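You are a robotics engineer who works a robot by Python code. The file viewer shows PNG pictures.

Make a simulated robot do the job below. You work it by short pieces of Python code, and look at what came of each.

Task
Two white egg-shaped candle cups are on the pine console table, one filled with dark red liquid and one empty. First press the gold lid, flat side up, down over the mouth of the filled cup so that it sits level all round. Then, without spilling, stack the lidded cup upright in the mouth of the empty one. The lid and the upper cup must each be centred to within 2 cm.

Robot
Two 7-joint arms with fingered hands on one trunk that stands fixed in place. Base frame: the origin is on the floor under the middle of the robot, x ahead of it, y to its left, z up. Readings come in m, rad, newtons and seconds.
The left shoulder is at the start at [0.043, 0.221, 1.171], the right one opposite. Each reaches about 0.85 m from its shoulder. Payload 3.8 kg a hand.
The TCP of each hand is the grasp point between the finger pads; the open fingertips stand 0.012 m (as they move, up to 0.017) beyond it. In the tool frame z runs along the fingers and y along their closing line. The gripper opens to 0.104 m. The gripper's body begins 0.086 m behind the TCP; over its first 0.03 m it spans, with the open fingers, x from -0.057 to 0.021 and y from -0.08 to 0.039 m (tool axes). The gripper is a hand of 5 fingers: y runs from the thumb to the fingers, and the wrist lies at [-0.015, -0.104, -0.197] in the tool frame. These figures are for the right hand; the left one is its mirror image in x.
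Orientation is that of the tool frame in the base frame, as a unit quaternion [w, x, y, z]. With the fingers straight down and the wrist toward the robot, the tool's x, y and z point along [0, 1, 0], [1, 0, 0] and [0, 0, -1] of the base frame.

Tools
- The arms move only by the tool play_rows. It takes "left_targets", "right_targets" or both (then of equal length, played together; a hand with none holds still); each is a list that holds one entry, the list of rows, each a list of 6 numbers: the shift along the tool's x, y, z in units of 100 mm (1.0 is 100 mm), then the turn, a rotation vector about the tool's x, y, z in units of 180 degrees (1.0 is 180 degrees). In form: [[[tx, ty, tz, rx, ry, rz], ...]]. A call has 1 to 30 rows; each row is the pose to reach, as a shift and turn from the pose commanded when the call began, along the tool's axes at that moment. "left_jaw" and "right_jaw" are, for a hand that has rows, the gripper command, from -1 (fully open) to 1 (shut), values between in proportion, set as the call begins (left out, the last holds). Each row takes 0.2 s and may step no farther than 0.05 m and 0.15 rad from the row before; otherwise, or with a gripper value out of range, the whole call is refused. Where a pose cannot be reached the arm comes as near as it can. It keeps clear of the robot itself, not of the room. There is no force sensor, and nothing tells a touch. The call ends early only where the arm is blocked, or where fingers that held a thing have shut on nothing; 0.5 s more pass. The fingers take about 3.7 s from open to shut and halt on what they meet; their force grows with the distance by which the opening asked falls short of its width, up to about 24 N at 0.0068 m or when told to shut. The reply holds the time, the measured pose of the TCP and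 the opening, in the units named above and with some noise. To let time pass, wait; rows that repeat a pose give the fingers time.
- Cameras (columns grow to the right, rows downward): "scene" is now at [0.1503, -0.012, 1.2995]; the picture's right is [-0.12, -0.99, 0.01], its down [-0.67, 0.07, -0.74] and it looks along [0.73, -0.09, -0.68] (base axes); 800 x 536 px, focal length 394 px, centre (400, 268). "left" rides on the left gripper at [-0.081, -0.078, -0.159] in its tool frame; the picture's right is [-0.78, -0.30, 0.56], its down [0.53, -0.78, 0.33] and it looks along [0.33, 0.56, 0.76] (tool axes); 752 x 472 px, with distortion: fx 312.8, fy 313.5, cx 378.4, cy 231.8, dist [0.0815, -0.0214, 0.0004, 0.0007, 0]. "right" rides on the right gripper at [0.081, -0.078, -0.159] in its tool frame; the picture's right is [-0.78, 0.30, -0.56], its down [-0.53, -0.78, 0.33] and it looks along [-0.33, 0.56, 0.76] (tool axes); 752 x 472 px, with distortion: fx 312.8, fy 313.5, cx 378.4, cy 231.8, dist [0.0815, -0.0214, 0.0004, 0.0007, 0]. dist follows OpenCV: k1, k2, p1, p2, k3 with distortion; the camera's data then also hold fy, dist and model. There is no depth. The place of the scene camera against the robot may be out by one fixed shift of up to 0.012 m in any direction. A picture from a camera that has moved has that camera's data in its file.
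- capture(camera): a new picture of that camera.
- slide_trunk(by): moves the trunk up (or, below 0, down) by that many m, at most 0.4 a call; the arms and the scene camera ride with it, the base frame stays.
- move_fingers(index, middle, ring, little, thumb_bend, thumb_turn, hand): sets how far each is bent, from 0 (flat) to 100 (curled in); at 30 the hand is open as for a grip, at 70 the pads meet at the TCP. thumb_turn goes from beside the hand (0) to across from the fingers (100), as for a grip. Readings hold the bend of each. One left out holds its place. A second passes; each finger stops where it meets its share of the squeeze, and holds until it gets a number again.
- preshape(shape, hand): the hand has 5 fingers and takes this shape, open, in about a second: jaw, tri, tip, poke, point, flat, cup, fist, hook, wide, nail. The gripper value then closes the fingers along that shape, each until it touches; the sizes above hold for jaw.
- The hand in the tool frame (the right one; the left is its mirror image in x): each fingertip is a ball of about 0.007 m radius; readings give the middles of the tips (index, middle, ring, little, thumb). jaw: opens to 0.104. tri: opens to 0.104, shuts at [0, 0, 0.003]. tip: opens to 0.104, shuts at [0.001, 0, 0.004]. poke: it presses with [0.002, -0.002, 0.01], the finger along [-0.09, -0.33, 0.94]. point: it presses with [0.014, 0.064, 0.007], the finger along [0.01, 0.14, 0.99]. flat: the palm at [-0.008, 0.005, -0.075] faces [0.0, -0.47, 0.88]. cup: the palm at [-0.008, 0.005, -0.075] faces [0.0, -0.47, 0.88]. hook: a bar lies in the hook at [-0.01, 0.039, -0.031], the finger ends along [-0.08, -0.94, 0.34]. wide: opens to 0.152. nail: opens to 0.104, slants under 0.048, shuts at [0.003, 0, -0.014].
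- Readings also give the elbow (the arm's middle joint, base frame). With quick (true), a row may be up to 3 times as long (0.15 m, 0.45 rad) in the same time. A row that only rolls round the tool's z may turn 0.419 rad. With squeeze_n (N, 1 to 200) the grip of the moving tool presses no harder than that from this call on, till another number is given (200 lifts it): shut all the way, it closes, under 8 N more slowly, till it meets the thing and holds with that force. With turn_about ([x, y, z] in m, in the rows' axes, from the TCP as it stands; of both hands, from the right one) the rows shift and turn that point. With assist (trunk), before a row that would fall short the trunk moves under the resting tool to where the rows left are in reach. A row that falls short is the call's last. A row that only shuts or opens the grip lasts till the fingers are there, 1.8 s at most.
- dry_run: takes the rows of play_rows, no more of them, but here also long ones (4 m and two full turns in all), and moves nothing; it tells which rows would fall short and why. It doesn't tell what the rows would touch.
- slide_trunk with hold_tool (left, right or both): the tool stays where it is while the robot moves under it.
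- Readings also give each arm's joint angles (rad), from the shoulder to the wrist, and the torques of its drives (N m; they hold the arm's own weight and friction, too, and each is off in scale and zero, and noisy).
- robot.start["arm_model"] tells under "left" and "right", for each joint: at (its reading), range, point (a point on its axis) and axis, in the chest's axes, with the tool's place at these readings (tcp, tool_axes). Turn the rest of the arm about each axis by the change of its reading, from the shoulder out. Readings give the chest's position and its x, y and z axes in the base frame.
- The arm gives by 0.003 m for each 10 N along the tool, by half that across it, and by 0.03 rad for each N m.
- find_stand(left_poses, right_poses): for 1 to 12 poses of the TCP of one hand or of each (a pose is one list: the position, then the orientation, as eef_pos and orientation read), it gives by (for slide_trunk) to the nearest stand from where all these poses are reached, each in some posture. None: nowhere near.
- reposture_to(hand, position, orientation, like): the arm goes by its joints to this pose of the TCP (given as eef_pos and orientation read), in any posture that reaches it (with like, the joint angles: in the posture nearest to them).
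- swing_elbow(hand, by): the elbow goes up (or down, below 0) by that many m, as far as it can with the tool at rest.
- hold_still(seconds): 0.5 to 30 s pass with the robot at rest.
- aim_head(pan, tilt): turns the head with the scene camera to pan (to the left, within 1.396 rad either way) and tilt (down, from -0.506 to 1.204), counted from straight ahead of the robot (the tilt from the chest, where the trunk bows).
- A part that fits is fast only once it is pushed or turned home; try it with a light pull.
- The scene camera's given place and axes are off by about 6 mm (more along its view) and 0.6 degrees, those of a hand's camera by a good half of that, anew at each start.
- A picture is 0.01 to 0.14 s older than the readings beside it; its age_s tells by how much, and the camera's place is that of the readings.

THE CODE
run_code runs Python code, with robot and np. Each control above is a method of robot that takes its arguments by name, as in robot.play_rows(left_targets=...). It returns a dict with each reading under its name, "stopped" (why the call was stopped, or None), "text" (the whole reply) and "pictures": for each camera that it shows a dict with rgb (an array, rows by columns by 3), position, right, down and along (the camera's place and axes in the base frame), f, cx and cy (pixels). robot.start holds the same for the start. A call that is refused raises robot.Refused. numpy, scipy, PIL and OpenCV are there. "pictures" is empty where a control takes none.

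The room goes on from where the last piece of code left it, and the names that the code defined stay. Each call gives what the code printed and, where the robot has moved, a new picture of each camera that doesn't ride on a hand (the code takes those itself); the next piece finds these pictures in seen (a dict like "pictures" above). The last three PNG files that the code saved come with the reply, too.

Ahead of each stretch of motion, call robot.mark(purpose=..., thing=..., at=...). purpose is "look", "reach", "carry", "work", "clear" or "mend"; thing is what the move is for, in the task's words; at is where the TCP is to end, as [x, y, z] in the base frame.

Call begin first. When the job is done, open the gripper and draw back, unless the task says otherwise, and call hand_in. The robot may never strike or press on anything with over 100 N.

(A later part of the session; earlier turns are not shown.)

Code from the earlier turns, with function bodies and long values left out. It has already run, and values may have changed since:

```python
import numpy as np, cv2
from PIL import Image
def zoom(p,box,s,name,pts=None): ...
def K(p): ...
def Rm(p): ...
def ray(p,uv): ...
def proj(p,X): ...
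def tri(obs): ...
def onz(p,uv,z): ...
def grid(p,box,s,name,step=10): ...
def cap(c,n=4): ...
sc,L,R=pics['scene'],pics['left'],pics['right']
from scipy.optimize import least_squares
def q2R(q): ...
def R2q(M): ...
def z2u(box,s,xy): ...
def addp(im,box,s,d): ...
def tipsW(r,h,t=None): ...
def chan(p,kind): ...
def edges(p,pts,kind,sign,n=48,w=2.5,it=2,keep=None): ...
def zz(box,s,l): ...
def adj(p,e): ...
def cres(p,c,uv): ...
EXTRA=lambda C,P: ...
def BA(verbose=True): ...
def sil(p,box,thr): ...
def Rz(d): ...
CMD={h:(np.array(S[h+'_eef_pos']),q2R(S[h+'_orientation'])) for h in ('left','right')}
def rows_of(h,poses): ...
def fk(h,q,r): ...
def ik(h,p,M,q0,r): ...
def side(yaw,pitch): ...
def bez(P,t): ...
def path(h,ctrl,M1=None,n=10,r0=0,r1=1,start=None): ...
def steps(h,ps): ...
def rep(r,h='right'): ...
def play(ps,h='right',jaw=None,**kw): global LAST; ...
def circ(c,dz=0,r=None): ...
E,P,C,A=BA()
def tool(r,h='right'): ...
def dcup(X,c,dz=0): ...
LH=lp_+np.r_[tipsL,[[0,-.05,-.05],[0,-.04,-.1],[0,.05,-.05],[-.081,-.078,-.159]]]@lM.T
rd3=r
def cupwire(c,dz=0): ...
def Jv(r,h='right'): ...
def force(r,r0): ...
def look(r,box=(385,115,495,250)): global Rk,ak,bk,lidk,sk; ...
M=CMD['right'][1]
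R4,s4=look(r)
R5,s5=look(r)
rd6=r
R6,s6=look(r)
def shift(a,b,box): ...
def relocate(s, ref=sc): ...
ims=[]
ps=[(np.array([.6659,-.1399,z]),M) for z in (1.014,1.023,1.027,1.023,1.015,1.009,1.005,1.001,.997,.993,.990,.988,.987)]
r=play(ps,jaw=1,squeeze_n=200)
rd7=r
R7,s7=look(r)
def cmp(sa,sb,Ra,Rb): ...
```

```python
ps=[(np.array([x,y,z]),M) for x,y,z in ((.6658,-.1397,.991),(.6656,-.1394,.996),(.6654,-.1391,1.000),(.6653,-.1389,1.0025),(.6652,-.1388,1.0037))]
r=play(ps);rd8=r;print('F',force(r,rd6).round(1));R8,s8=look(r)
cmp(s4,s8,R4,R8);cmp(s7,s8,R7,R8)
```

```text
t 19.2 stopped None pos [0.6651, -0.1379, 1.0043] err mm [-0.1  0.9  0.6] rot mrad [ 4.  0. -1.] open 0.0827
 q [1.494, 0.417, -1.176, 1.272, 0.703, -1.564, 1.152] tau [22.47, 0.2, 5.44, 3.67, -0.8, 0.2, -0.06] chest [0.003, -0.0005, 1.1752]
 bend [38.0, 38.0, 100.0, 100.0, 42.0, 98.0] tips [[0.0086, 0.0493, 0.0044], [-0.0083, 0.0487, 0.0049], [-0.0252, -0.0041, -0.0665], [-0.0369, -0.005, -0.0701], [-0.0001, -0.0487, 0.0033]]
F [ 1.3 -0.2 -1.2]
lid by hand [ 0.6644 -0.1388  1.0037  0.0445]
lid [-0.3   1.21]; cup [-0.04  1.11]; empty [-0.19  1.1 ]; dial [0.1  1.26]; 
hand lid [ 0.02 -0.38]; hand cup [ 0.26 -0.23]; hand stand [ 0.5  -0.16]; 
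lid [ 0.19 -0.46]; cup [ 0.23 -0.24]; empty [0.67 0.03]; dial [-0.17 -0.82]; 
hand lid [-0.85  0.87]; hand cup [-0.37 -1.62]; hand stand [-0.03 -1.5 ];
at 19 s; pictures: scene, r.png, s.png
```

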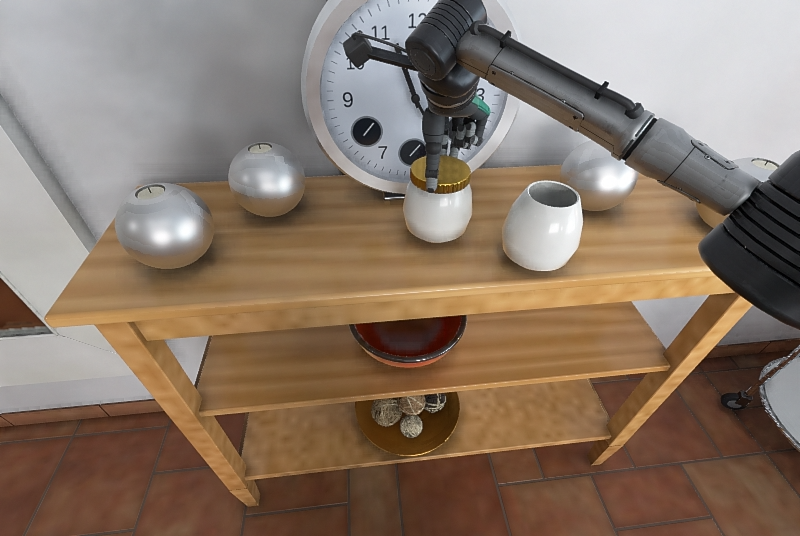

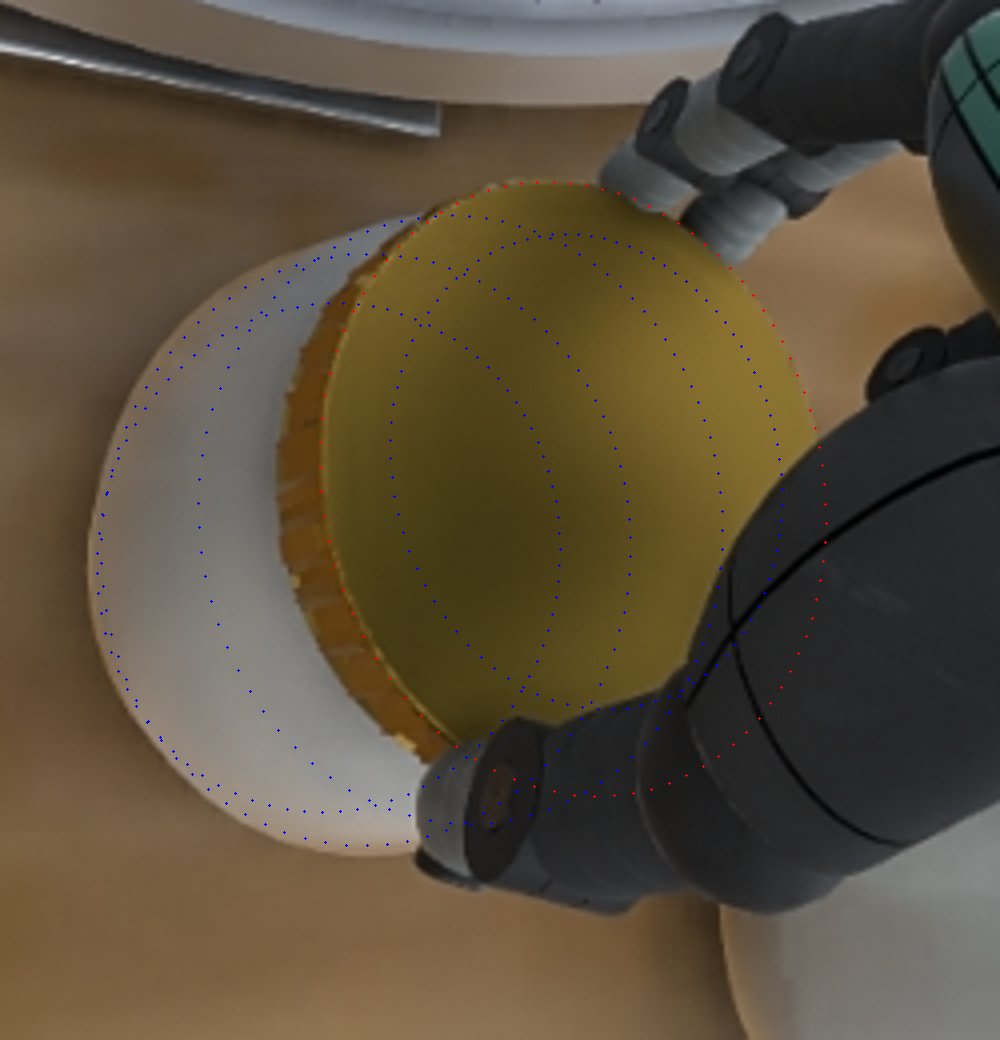

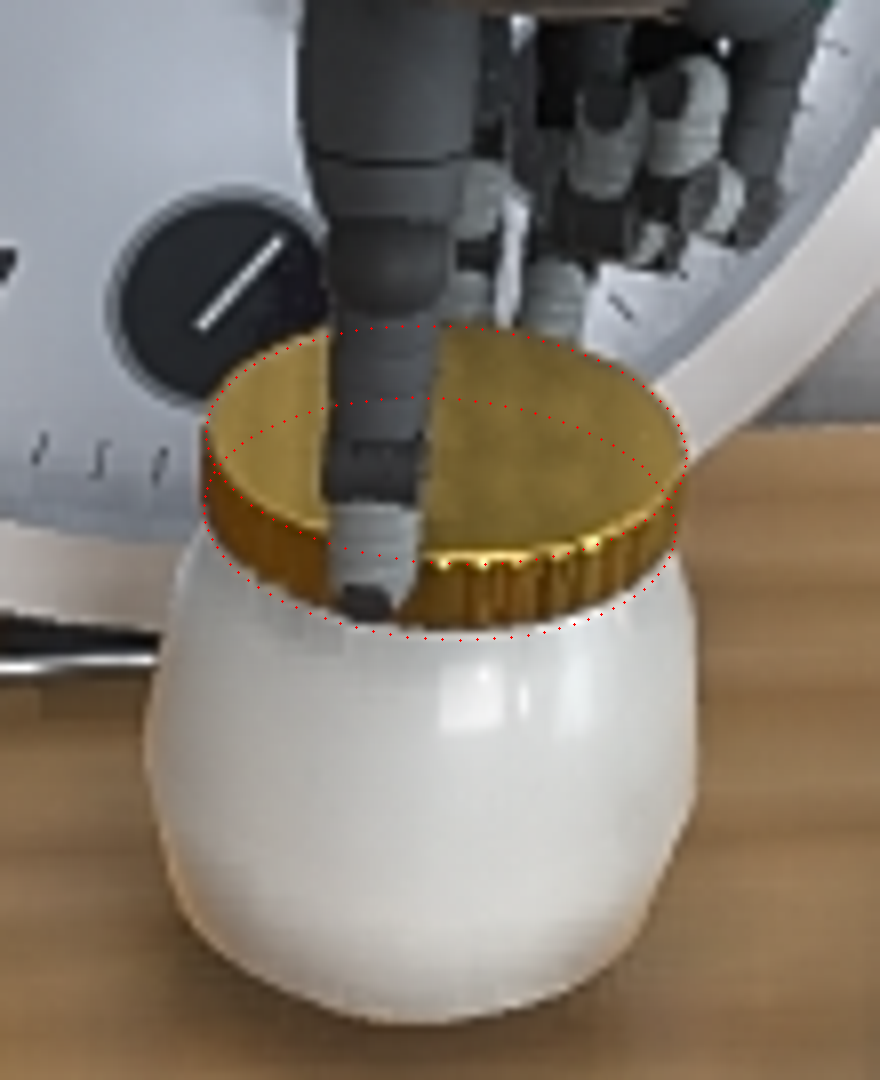

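```python
r=play([(np.array([.6652,-.1388,1.0047]),M)]);rd9=r;print('F',force(r,rd6).round(1));R9,s9=look(r)
cmp(s4,s9,R4,R9);cmp(s8,s9,R8,R9)
```

```text
t 19.7 stopped None pos [0.6663, -0.1381, 1.0053] err mm [1.1 0.7 0.6] rot mrad [ 4.  0. -1.] open 0.0827
 q [1.494, 0.417, -1.175, 1.271, 0.703, -1.566, 1.152] tau [22.27, 0.02, 5.22, 2.96, -0.84, 0.32, -0.05] chest [0.0032, -0.0006, 1.1753]
 bend [38.0, 38.0, 100.0, 100.0, 42.0, 98.0] tips [[0.0086, 0.0493, 0.0044], [-0.0083, 0.0487, 0.0049], [-0.0252, -0.0041, -0.0665], [-0.0369, -0.005, -0.0701], [-0.0001, -0.0487, 0.0033]]
F [-0.1 -0.1  0.1]
lid by hand [ 0.6646 -0.1388  1.0063  0.0445]
lid [-0.32  0.62]; cup [-0.1   1.18]; empty [-0.2   1.17]; dial [0.04 1.28]; 
hand lid [-0.01 -0.46]; hand cup [-0.12  0.17]; hand stand [-0.3   0.28]; 
lid [-0.02 -0.59]; cup [-0.04  0.06]; empty [-0.02  0.05]; dial [-0.04  0.02]; 
hand lid [-0.01 -0.06]; hand cup [-0.37  0.39]; hand stand [-0.4   0.45];
at 20 s; pictures: scene, r.png, s.png
```

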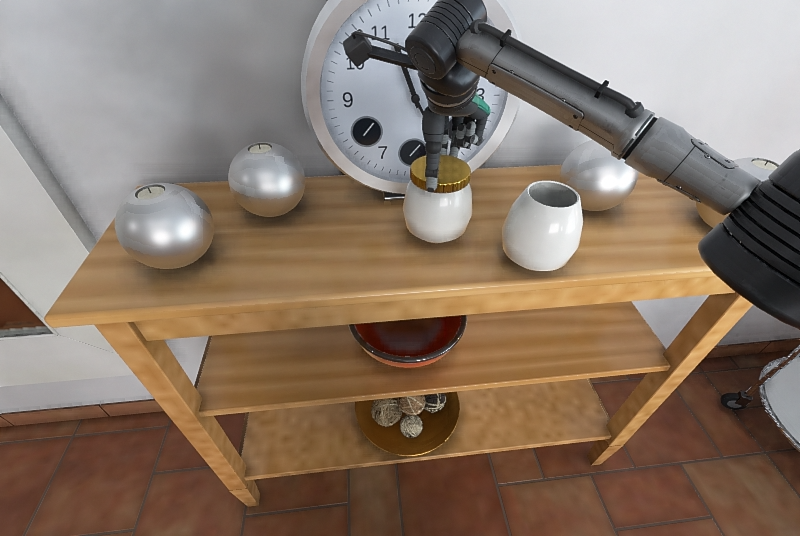

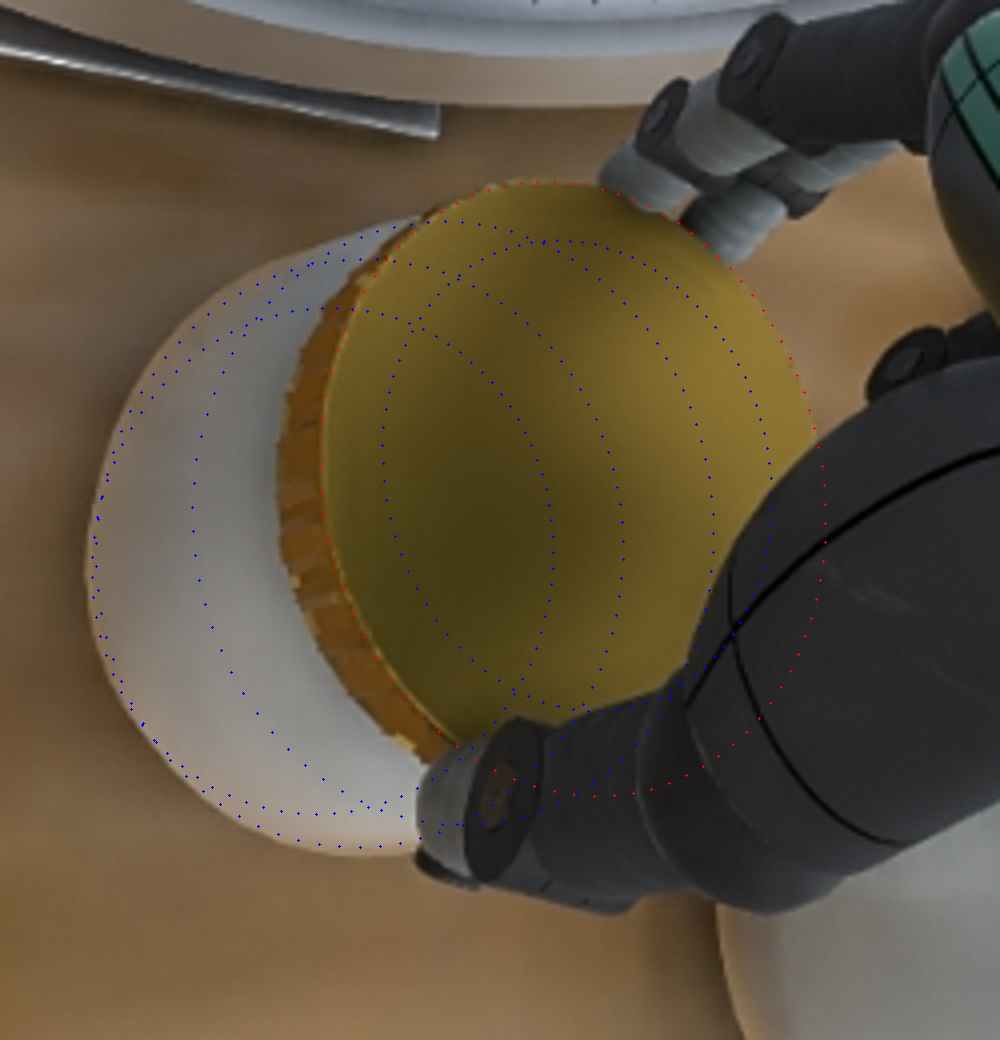

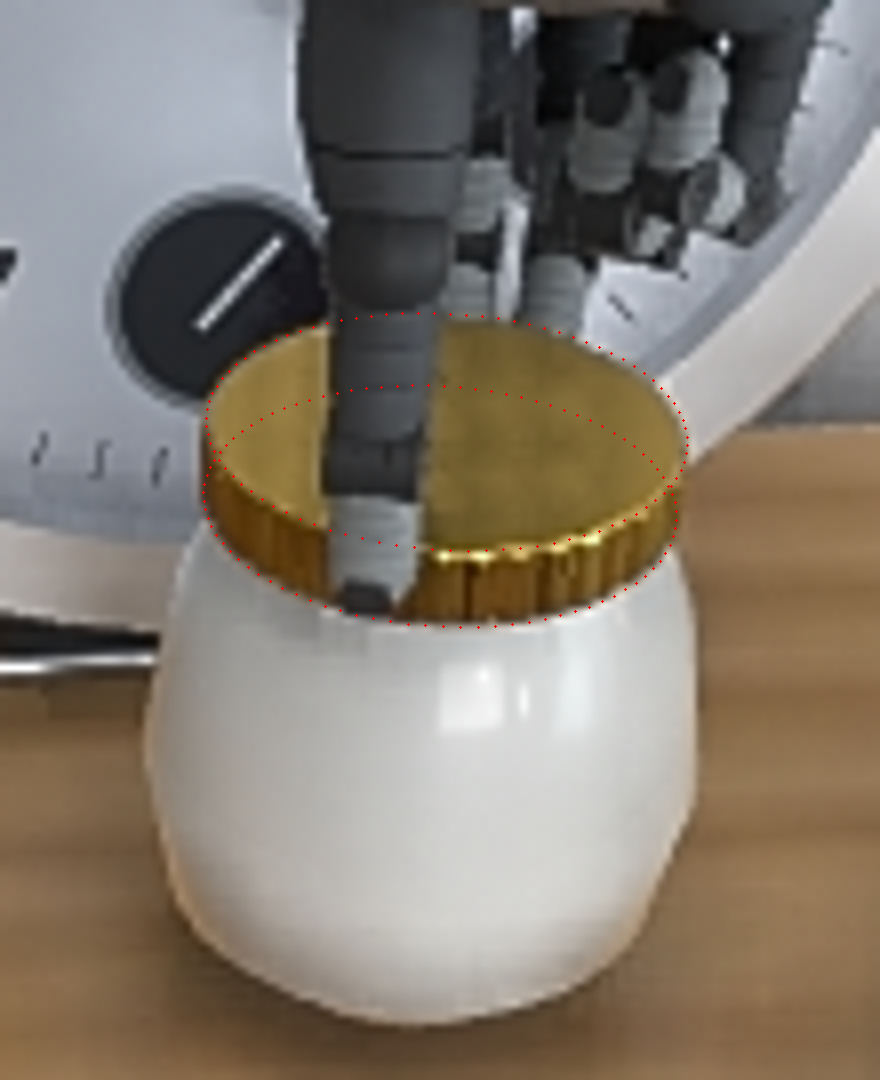

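```python
print('per-joint N',(-(np.array(rd7['right_joint torques'])-rd9['right_joint torques'])/Jv(rd7)[:,2]).round(0),Jv(rd7)[:,2].round(3))
robot.mark(purpose='work',thing='gold lid',at=[.6657,-.1396,1.003])
ps=[(np.array([.6657,y,z]),M) for y,z in ((-.1392,1.012),(-.1396,1.021),(-.1399,1.025),(-.1400,1.021),(-.1400,1.013),(-.1400,1.007),(-.1400,1.002),(-.1401,.997),(-.1402,.992),(-.1403,.987),(-.1404,.983),(-.1404,.980))]
r=play(ps);rd10=r;print('F',force(r,rd9).round(1));R10,s10=look(r)
cmp(s4,s10,R4,R10)
```

```text
per-joint N [27. 39. 16. 23. 31. 26. 15.] [ 0.625 -0.016  0.33   0.127 -0.091  0.056  0.01 ]
t 22.3 stopped None pos [0.6663, -0.1393, 1.0004] err mm [ 0.6  1.1 20.4] rot mrad [ 10. -22.  -3.] open 0.0812
 q [1.487, 0.428, -1.19, 1.279, 0.698, -1.534, 1.171] tau [-2.16, 1.09, -2.76, -0.98, 3.16, -1.45, -0.19] chest [-0.0005, 0.0012, 1.1766]
 bend [38.0, 38.0, 100.0, 100.0, 42.0, 98.0] tips [[0.0086, 0.0493, 0.0044], [-0.009, 0.0492, 0.003], [-0.0252, -0.0041, -0.0665], [-0.0369, -0.005, -0.0701], [-0.0003, -0.0477, 0.0029]]
F [ 2.5 -2.3 32.2]
lid by hand [ 0.6625 -0.1388  1.0009  0.0445]
lid [-0.7   1.88]; cup [-0.4   1.38]; empty [-1.17  0.98]; dial [0.34 2.36]; 
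hand lid [ 1.96 -1.46]; hand cup [1.32 1.1 ]; hand stand [0.55 1.42];
at 22 s; pictures: scene, r.png, s.png
```

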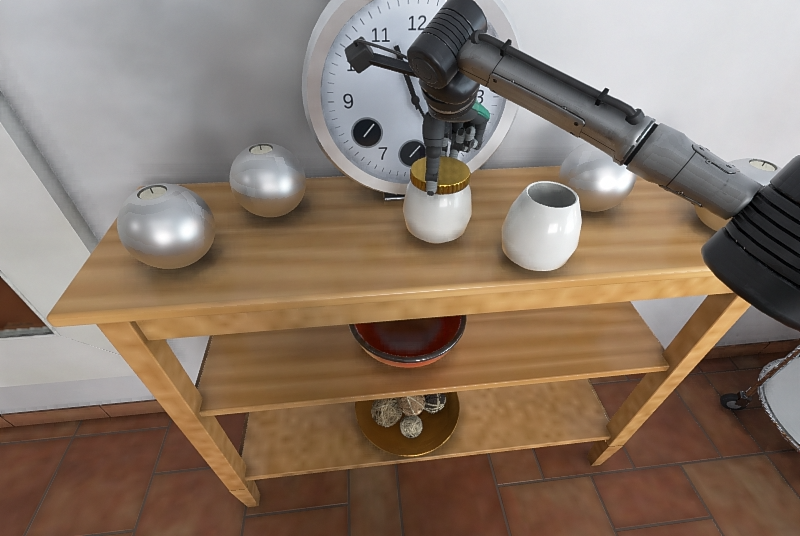

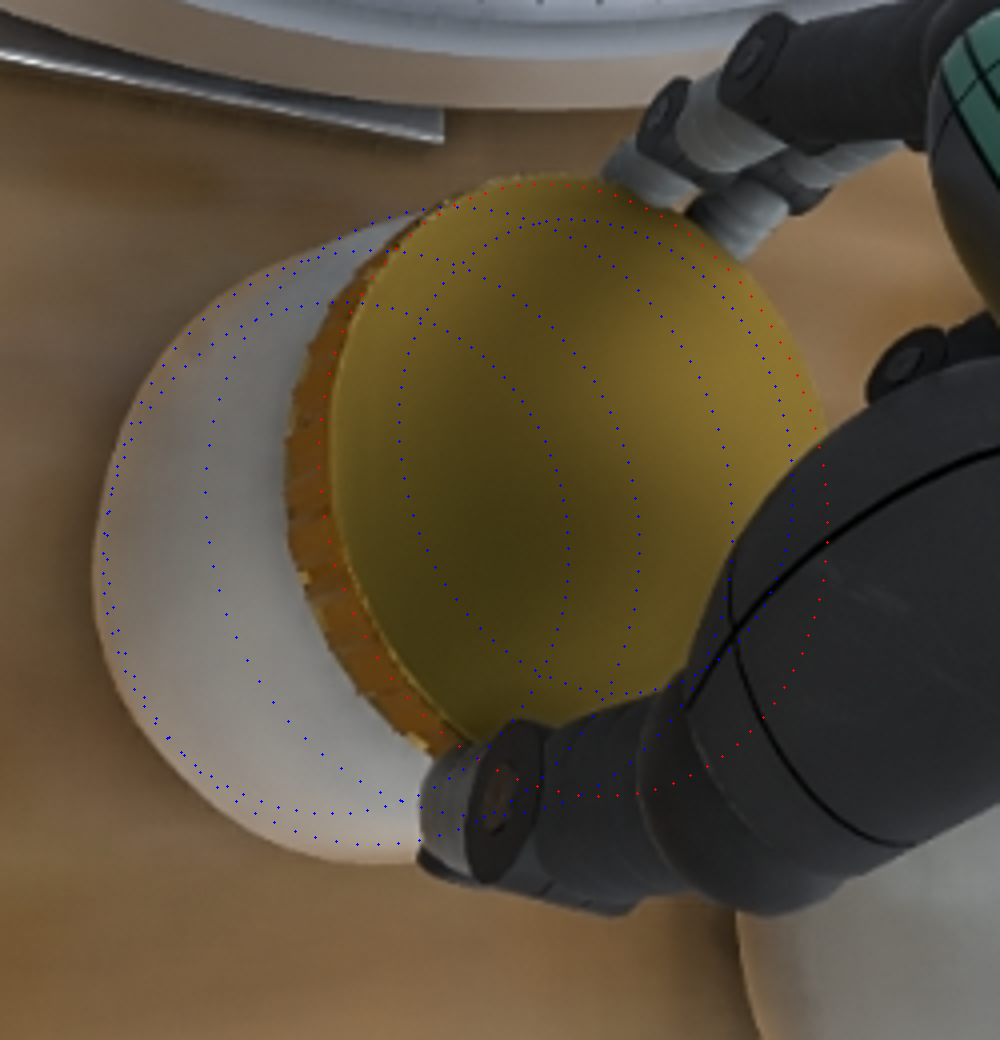

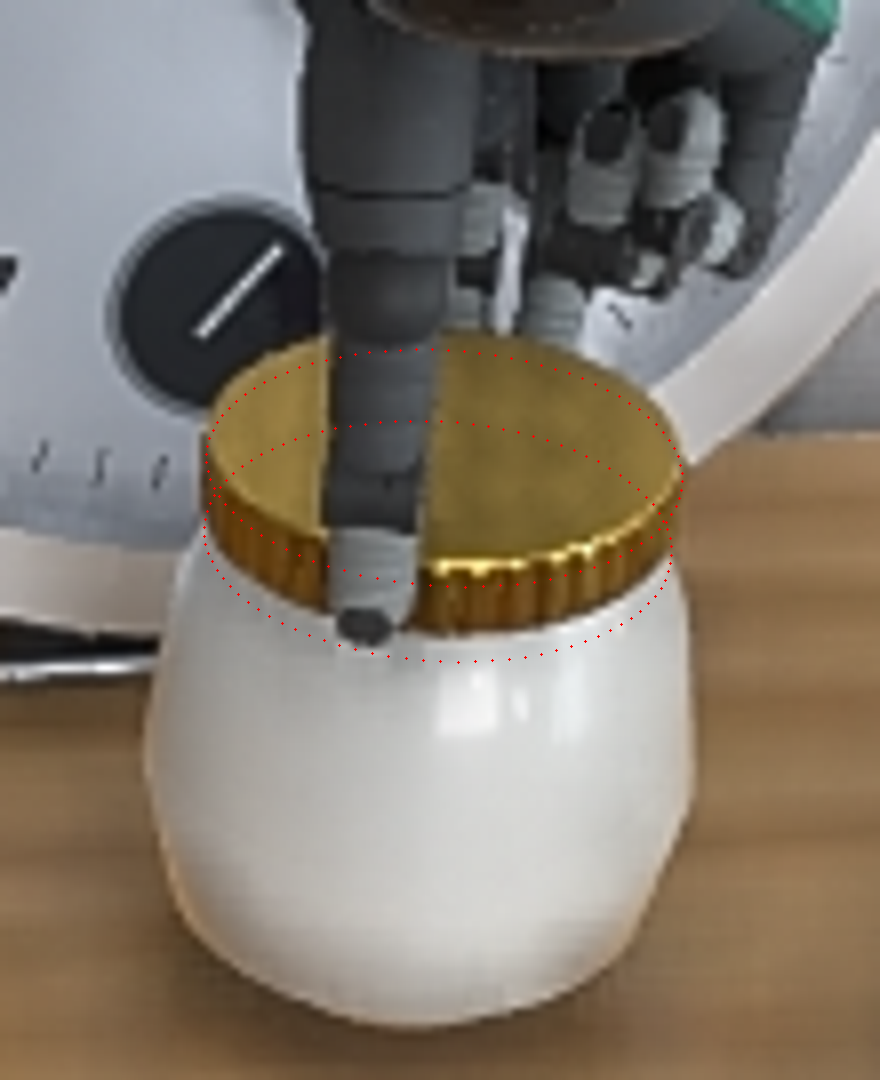

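```python
ps=[(np.array([x,y,z]),M) for x,y,z in ((.6657,-.1401,.985),(.6656,-.1397,.992),(.6654,-.1392,.998),(.6653,-.1389,1.002),(.6652,-.1388,1.0043))]
r=play(ps);rd11=r;print('F',force(r,rd9).round(1));R11,s11=look(r)
cmp(s8,s11,R8,R11)
```

```text
t 23.7 stopped None pos [0.6651, -0.1383, 1.0048] err mm [-0.1  0.5  0.5] rot mrad [ 3. -1. -1.] open 0.0821
 q [1.499, 0.419, -1.182, 1.272, 0.709, -1.562, 1.155] tau [22.62, -0.17, 5.22, 3.09, -0.73, 0.23, -0.05] chest [0.0041, 0.0006, 1.1767]
 bend [38.0, 38.0, 100.0, 100.0, 42.0, 98.0] tips [[0.0086, 0.0493, 0.0044], [-0.009, 0.049, 0.0036], [-0.0252, -0.0041, -0.0665], [-0.0369, -0.005, -0.0701], [0.0005, -0.0484, 0.0035]]
F [ 0.9 -0.1 -0.4]
lid by hand [ 0.6651 -0.1387  1.0059  0.0445]
lid [ 0.14 -1.33]; cup [-0.1  -0.16]; empty [ 0.18 -0.14]; dial [-0.08 -0.26]; 
hand lid [ 0.54 -0.45]; hand cup [-0.48  0.38]; hand stand [-0.57  0.24];
at 24 s; pictures: scene, r.png, s.png
```

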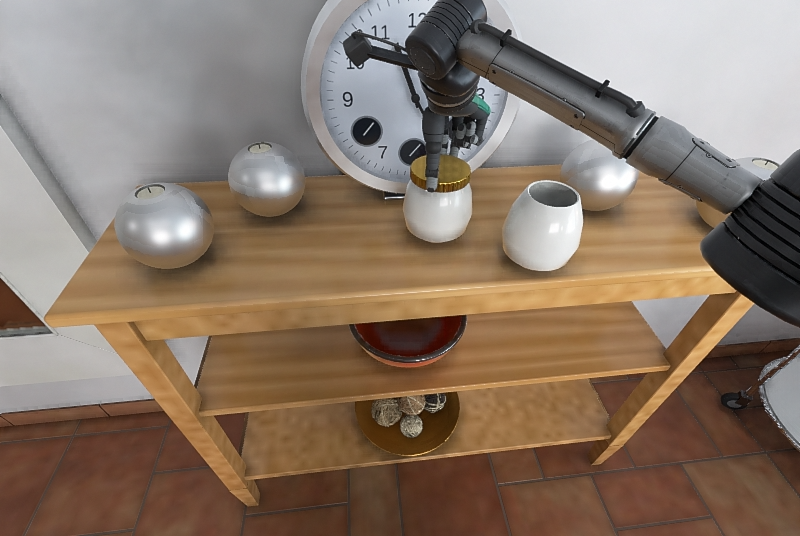

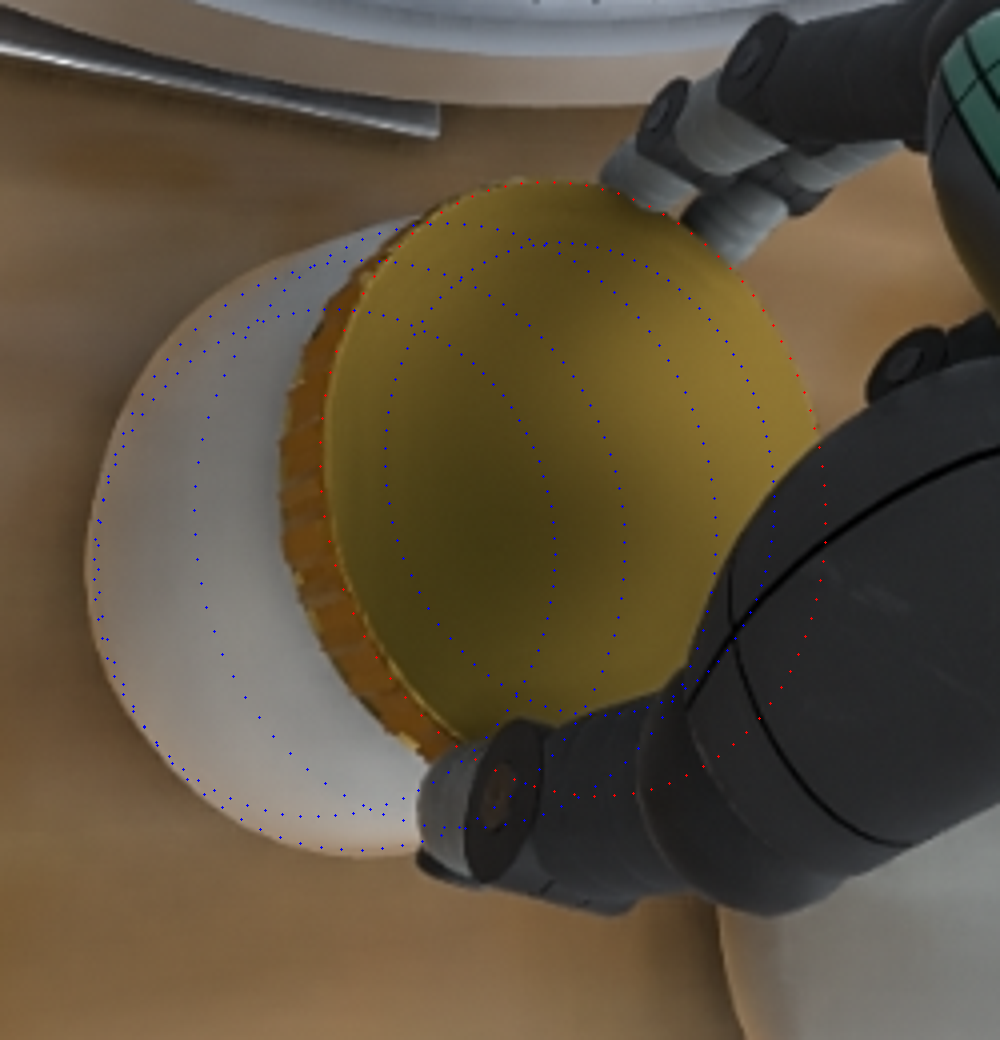

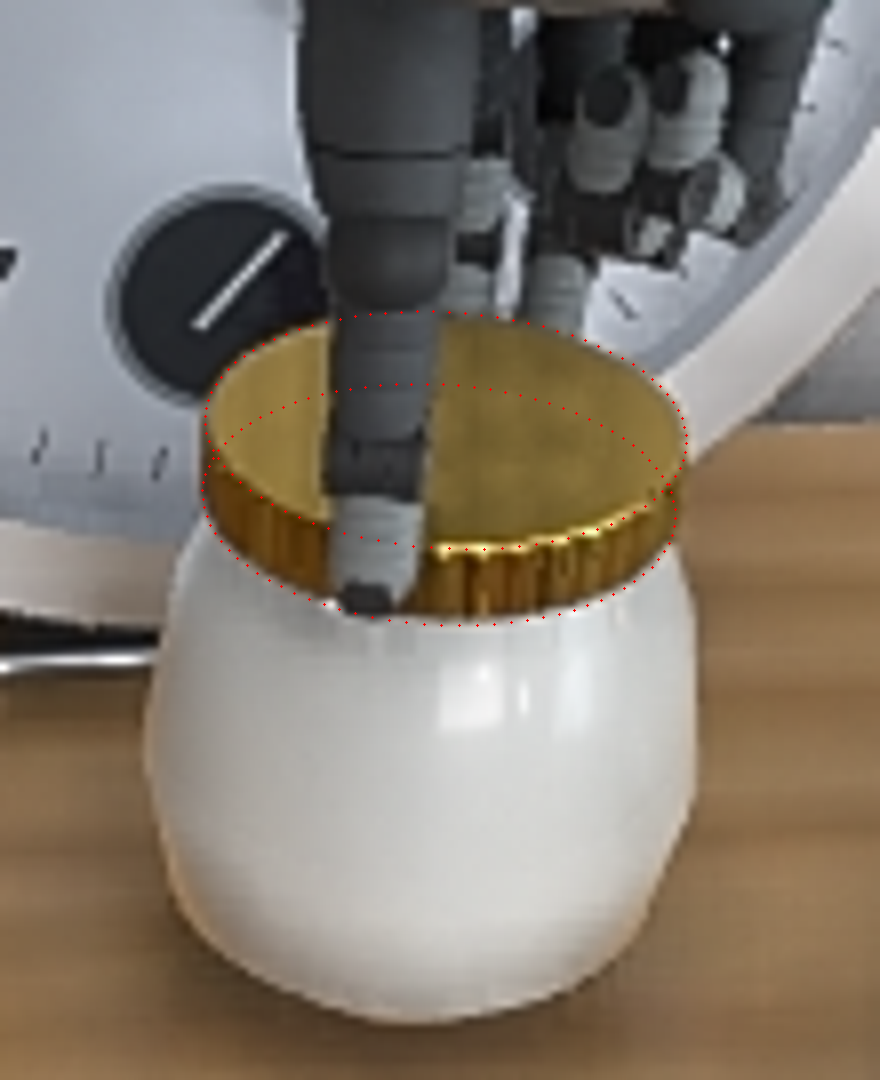

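```python
robot.mark(purpose='work',thing='gold lid',at=[.6655,-.1395,1.003])
ps=[(np.array([.6656,y,z]),M) for y,z in ((-.1392,1.011),(-.1397,1.020),(-.1400,1.023),(-.1402,1.018),(-.1402,1.010),(-.1402,1.004),(-.1402,.998),(-.1403,.993),(-.1403,.989),(-.1403,.989),(-.1400,.994),(-.1396,.999),(-.1394,1.0015))]
r=play(ps);rd12=r;print('F',force(r,rd9).round(1));R12,s12=look(r)
cmp(s8,s12,R8,R12)
def handpts(op,curl=False):
    # spheres (x,y,z,r) in the tool frame for a given opening
    out=[];yt=op/2+.007
    def chain(pts,rs):
        for i in range(len(pts)-1):
            for t in np.linspace(0,1,5): out.append(np.r_[pts[i]*(1-t)+pts[i+1]*t,rs[i]*(1-t)+rs[i+1]*t])
    a=np.arcsin(np.clip((yt-.034)/.068,-1,1))-np.arcsin(.025/.068);Rr=np.array([[1,0,0],[0,np.cos(a),np.sin(a)],[0,-np.sin(a),np.cos(a)]])
    for j,(xk,xt,s) in enumerate(((.012,.006,1),(-.009,-.011,1),(-.029,-.028,.95),(-.048,-.043,.72))):
        k=np.array([xk,.034,-.059-(1-s)*.02])
        if curl and j>1: chain([k,k+[0,-.005,.035],k+[0,-.035,.02]],[.011,.009,.008]);continue
        chain([k]+[k+Rr@np.array(v)*[1,s,s] for v in ([(xt-xk)*.5,.030,.025],[(xt-xk)*.8,.031,.046],[xt-xk,.025,.063])],[.011,.009,.008,.007])
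    b=np.array([0,-.025,-.10]);t=np.array([0,-yt,-.10+np.sqrt(.108**2-(yt-.025)**2)]);chain([b,(b+t)/2,t],[.02,.012,.008])
    for x in (.005,-.018,-.04): chain([np.array([x,.02,-.08]),np.array([x,-.04,-.115])],[.018,.02])
    chain([np.array([-.015,-.05,-.125]),np.array([-.015,-.125,-.225])],[.035,.04]);out.append([.085,-.085,-.168,.03])
    return np.array(out)
def clear(p,M,op,curl=False,cF=None,dzF=0):
    H=handpts(op,curl);X=p+H[:,:3]@M.T;cF=C['F'] if cF is None else cF
    dl=np.sqrt(np.clip(np.linalg.norm(X[:,:2]-cF[:2],axis=1)-.045,0,None)**2+np.clip(np.abs(X[:,2]-.997-dzF)-.008,0,None)**2)
    return np.round([(dcup(X,cF,dzF)-H[:,3]).min(),(dl-H[:,3]).min(),(dcup(X,C['E'])-H[:,3]).min(),(X[:,2]-H[:,3]).min()-.884,.77-(X[:,0]+H[:,3]).max()],3)
p0=CMD['right'][0];Mg=side(0,25);pre=np.array([.588,-.108,.975])
ps=path('right',[p0+[0,0,.075],[.585,-.105,1.085],pre],Mg,n=19,r0=.1);print(steps('right',ps))
for p,Mx in ps: print(p.round(3),clear(p,Mx,.102,True),(np.linalg.norm(LH-(p+Mx@[.085,-.085,-.168]),axis=1).min()-.035).round(3),(np.linalg.norm(LH-(p+Mx@[-.015,-.114,-.21]),axis=1).min()-.055).round(3))
print(robot.dry_run(right_targets=[rows_of('right',ps+[(np.array([.665,-.1396,.937]),Mg),(np.array([.665,-.1396,1.07]),Mg),(np.array([.584,-.28,1.075]),side(10,25)),(np.array([.584,-.28,1.045]),side(10,25))])])['text'][:400])
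```

```text
t 26.5 stopped None pos [0.6666, -0.1378, 1.0032] err mm [1.  1.6 1.7] rot mrad [ 3. -5. -3.] open 0.0821
 q [1.503, 0.426, -1.194, 1.279, 0.712, -1.555, 1.164] tau [20.15, -0.11, 4.67, 1.91, -0.02, -0.11, -0.13] chest [0.0045, 0.0015, 1.175]
 bend [38.0, 38.0, 100.0, 100.0, 42.0, 98.0] tips [[0.0086, 0.0493, 0.0044], [-0.009, 0.049, 0.0036], [-0.0252, -0.0041, -0.0665], [-0.0369, -0.005, -0.0701], [-0.0002, -0.0482, 0.003]]
F [ 2.2 -0.3  3.3]
lid by hand [ 0.6639 -0.1385  1.0035  0.0445]
lid [ 0.44 -1.23]; cup [-0.13 -0.63]; empty [ 0.2  -0.61]; dial [-0.13 -0.83]; 
hand lid [ 0.85 -0.98]; hand cup [-1.45  1.41]; hand stand [-1.21  0.77]; 
(np.float64(0.0127), 0.123)
[ 0.666 -0.139  1.005] [0.013 0.005 0.083 0.11  0.034] 0.086 0.118
[ 0.665 -0.139  1.011] [0.015 0.006 0.085 0.116 0.034] 0.082 0.116
[ 0.664 -0.139  1.018] [0.017 0.008 0.088 0.123 0.035] 0.077 0.114
[ 0.662 -0.138  1.027] [0.022 0.014 0.088 0.13  0.04 ] 0.074 0.112
[ 0.658 -0.136  1.036] [0.028 0.023 0.088 0.138 0.047] 0.072 0.11
[ 0.653 -0.134  1.045] [0.036 0.032 0.087 0.145 0.056] 0.073 0.108
[ 0.644 -0.13   1.053] [0.043 0.041 0.087 0.151 0.068] 0.078 0.106
[ 0.634 -0.126  1.057] [0.048 0.046 0.086 0.154 0.084] 0.07 0.106
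[ 0.622 -0.121  1.057] [0.048 0.046 0.084 0.153 0.099] 0.063 0.11
[ 0.611 -0.117  1.052] [0.042 0.04  0.082 0.147 0.114] 0.062 0.117
[ 0.603 -0.113  1.043] [0.035 0.031 0.081 0.139 0.126] 0.067 0.127
[ 0.597 -0.111  1.032] [0.029 0.022 0.075 0.129 0.137] 0.075 0.139
[ 0.593 -0.109  1.021] [0.026 0.016 0.068 0.118 0.145] 0.085 0.152
[ 0.59  -0.108  1.011] [0.022 0.013 0.063 0.102 0.152] 0.096 0.164
[ 0.589 -0.108  1.001] [0.022 0.013 0.058 0.088 0.157] 0.107 0.175
[ 0.588 -0.108  0.992] [0.022 0.017 0.054 0.075 0.162] 0.117 0.185
[ 0.588 -0.108  0.985] [0.021 0.02  0.052 0.065 0.165] 0.126 0.193
[ 0.588 -0.108  0.979] [0.021 0.023 0.051 0.056 0.167] 0.132 0.2
[ 0.588 -0.108  0.975] [0.021 0.025 0.05  0.051 0.168] 0.137 0.204
every row is in reach
right fingertips at the last pose, as now bent (base frame): [[0.6, -0.326, 1.052], [0.592, -0.327, 1.035], [0.514, -0.287, 1.05], [0.505, -0.288, 1.041], [0.578, -0.231, 1.044]]
at 26 s; pictures: scene, r.png, s.png
```

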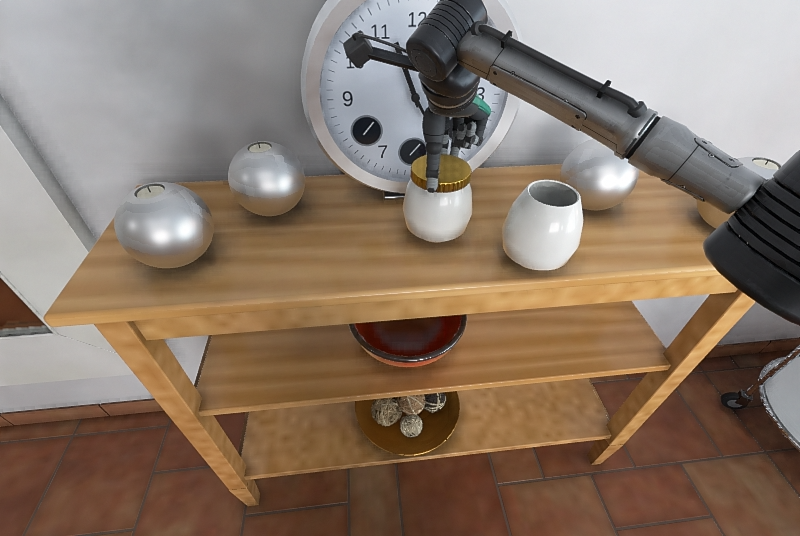

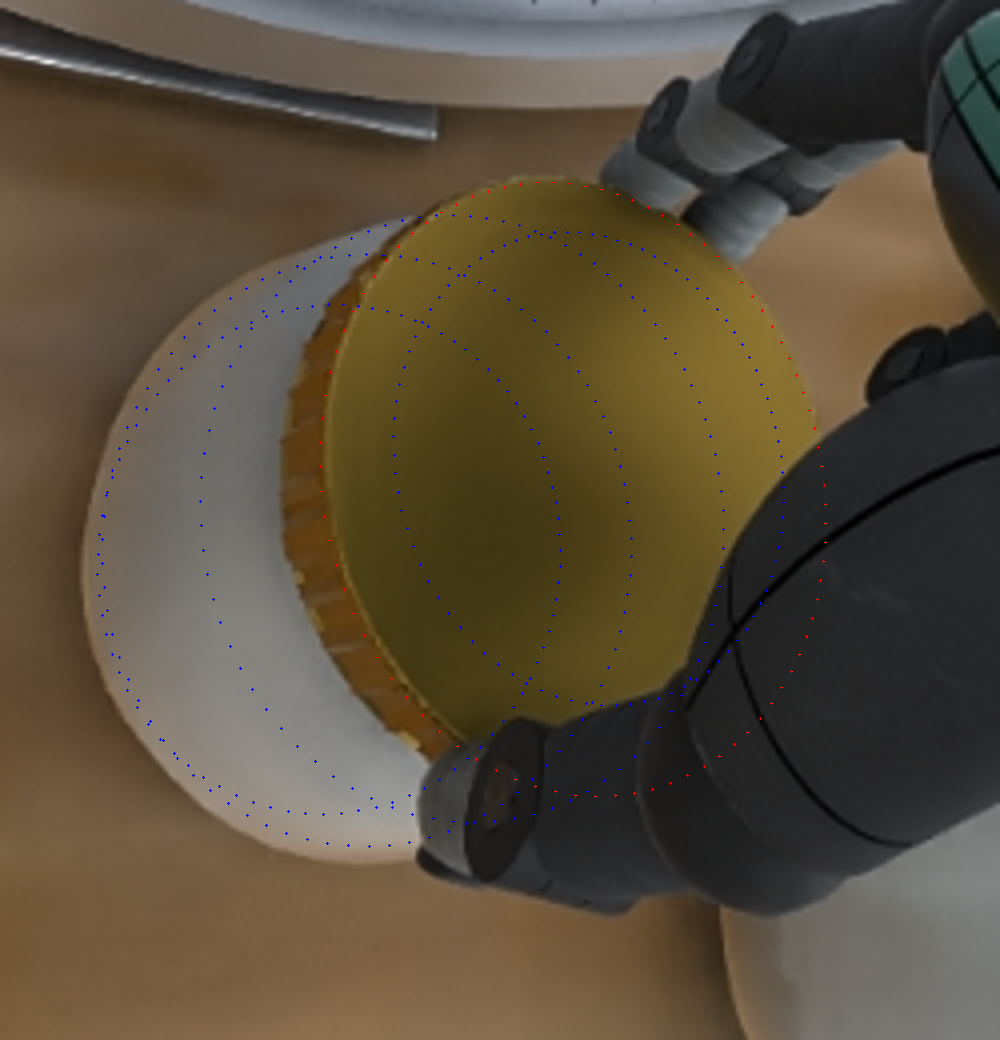

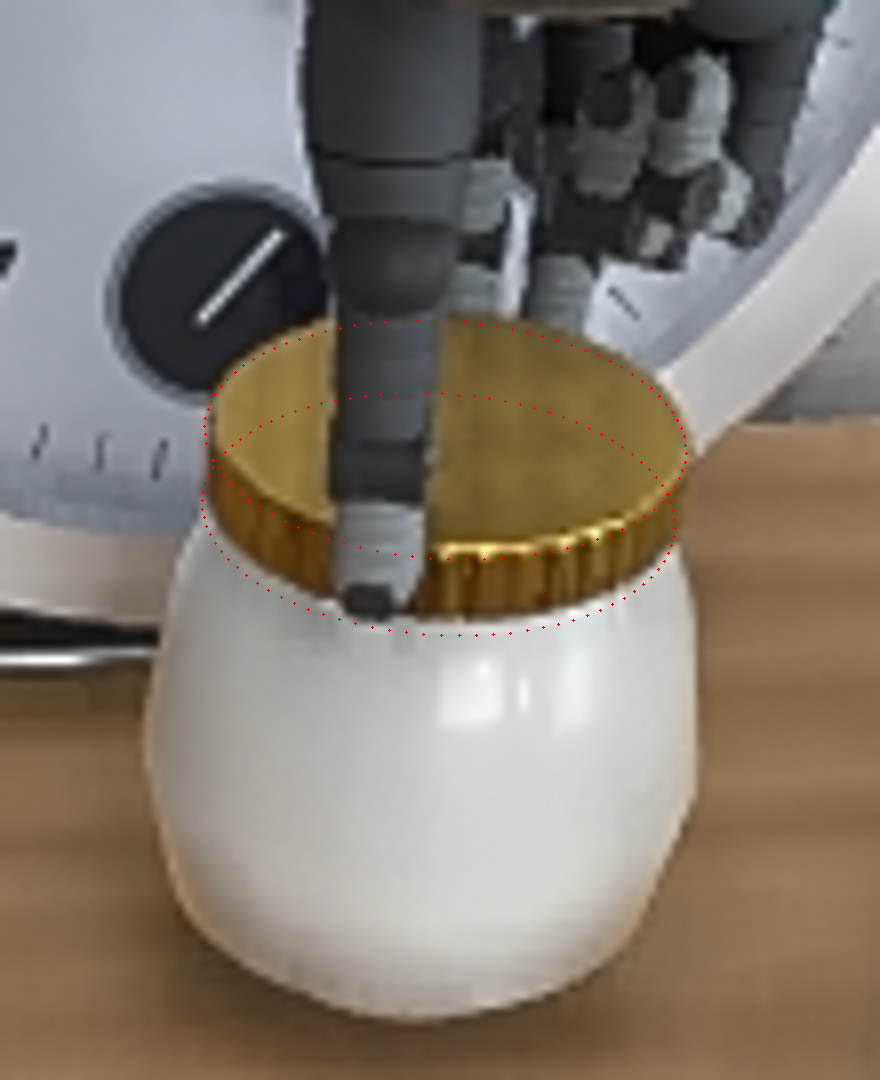

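```python
pre=np.array([.583,-.106,.975])
ps=path('right',[p0+[0,0,.08],[.575,-.10,1.085],pre],Mg,n=18,r0=.1);print(steps('right',ps))
d=robot.dry_run(right_targets=[rows_of('right',ps)])['text'];print(d[:200])
assert 'every row' in d
robot.mark(purpose='clear',thing='gold lid',at=[.6656,-.1394,1.0015])
r=play([CMD['right']],jaw=-1)
assert r['right_opening']>.098
robot.mark(purpose='reach',thing='lidded cup',at=[.665,-.1396,.937])
r=play(ps)
r=robot.preshape(shape='wide',hand='right');rep(r);rd13=r
R13,_=cap('right',3);s13,_=cap('scene',3);L13,_=cap('left',3)
Image.fromarray(R13['rgb']).resize((1504,944),Image.BICUBIC).save('r.png');zoom(L13,(470,140,752,472),4,'l.png');
```

```text
(np.float64(0.014), 0.129)
every row is in reach
right fingertips at the last pose, as now bent (base frame): [[0.59, -0.154, 0.982], [0.583, -0.154, 0.966], [0.512, -0.101, 0.981], [0.504, -0.1, 0.971], [0.585, -0.057, 0.974]]
t 27.9 stopped None pos [0.6645, -0.1381, 1.0015] err mm [-1.1  1.3  0. ] rot mrad [ 3. -1. -1.] open 0.1036
 q [1.501, 0.424, -1.194, 1.276, 0.716, -1.555, 1.162] tau [22.42, 0.08, 5.52, 3.26, -0.9, 0.31, -0.04] chest [0.0045, 0.0016, 1.1752]
 bend [30.0, 30.0, 96.0, 98.0, 30.0, 97.0] tips [[0.0086, 0.0599, 0.0026], [-0.0084, 0.0585, 0.0037], [-0.0251, -0.0078, -0.0578], [-0.0371, -0.0071, -0.0646], [0.0001, -0.0596, 0.0024]]
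t 31.9 stopped None pos [0.5835, -0.1044, 0.975] err mm [0.5 1.6 0. ] rot mrad [-1.  1.  2.] open 0.1036
 q [0.981, 0.36, -1.183, 1.785, -0.337, -1.963, 2.782] tau [15.94, -0.61, 4.55, 6.06, -1.51, 0.07, -0.18] chest [0.0045, 0.0016, 1.1751]
 bend [30.0, 30.0, 95.0, 96.0, 30.0, 97.0] tips [[0.0086, 0.0599, 0.0026], [-0.0084, 0.0585, 0.0037], [-0.0248, -0.0078, -0.0545], [-0.0361, -0.0084, -0.0612], [0.0001, -0.0596, 0.0024]]
t 32.8 stopped None pos [0.5835, -0.1046, 0.9749] err mm [ 0.5  1.4 -0.1] rot mrad [1. 1. 3.] open 0.1489
 q [0.981, 0.361, -1.185, 1.785, -0.337, -1.963, 2.782] tau [16.93, -0.86, 4.28, 5.41, -1.31, -0.1, -0.13] chest [0.0045, 0.0016, 1.1751]
 bend [14.0, 17.0, 20.0, 14.0, 0.0, 100.0] tips [[0.0059, 0.0826, -0.0126], [-0.0117, 0.0808, -0.0128], [-0.0298, 0.0737, -0.011], [-0.0466, 0.0684, -0.0282], [-0.0001, -0.0833, -0.0143]]
at 33 s; pictures: scene, r.png, l.png
```

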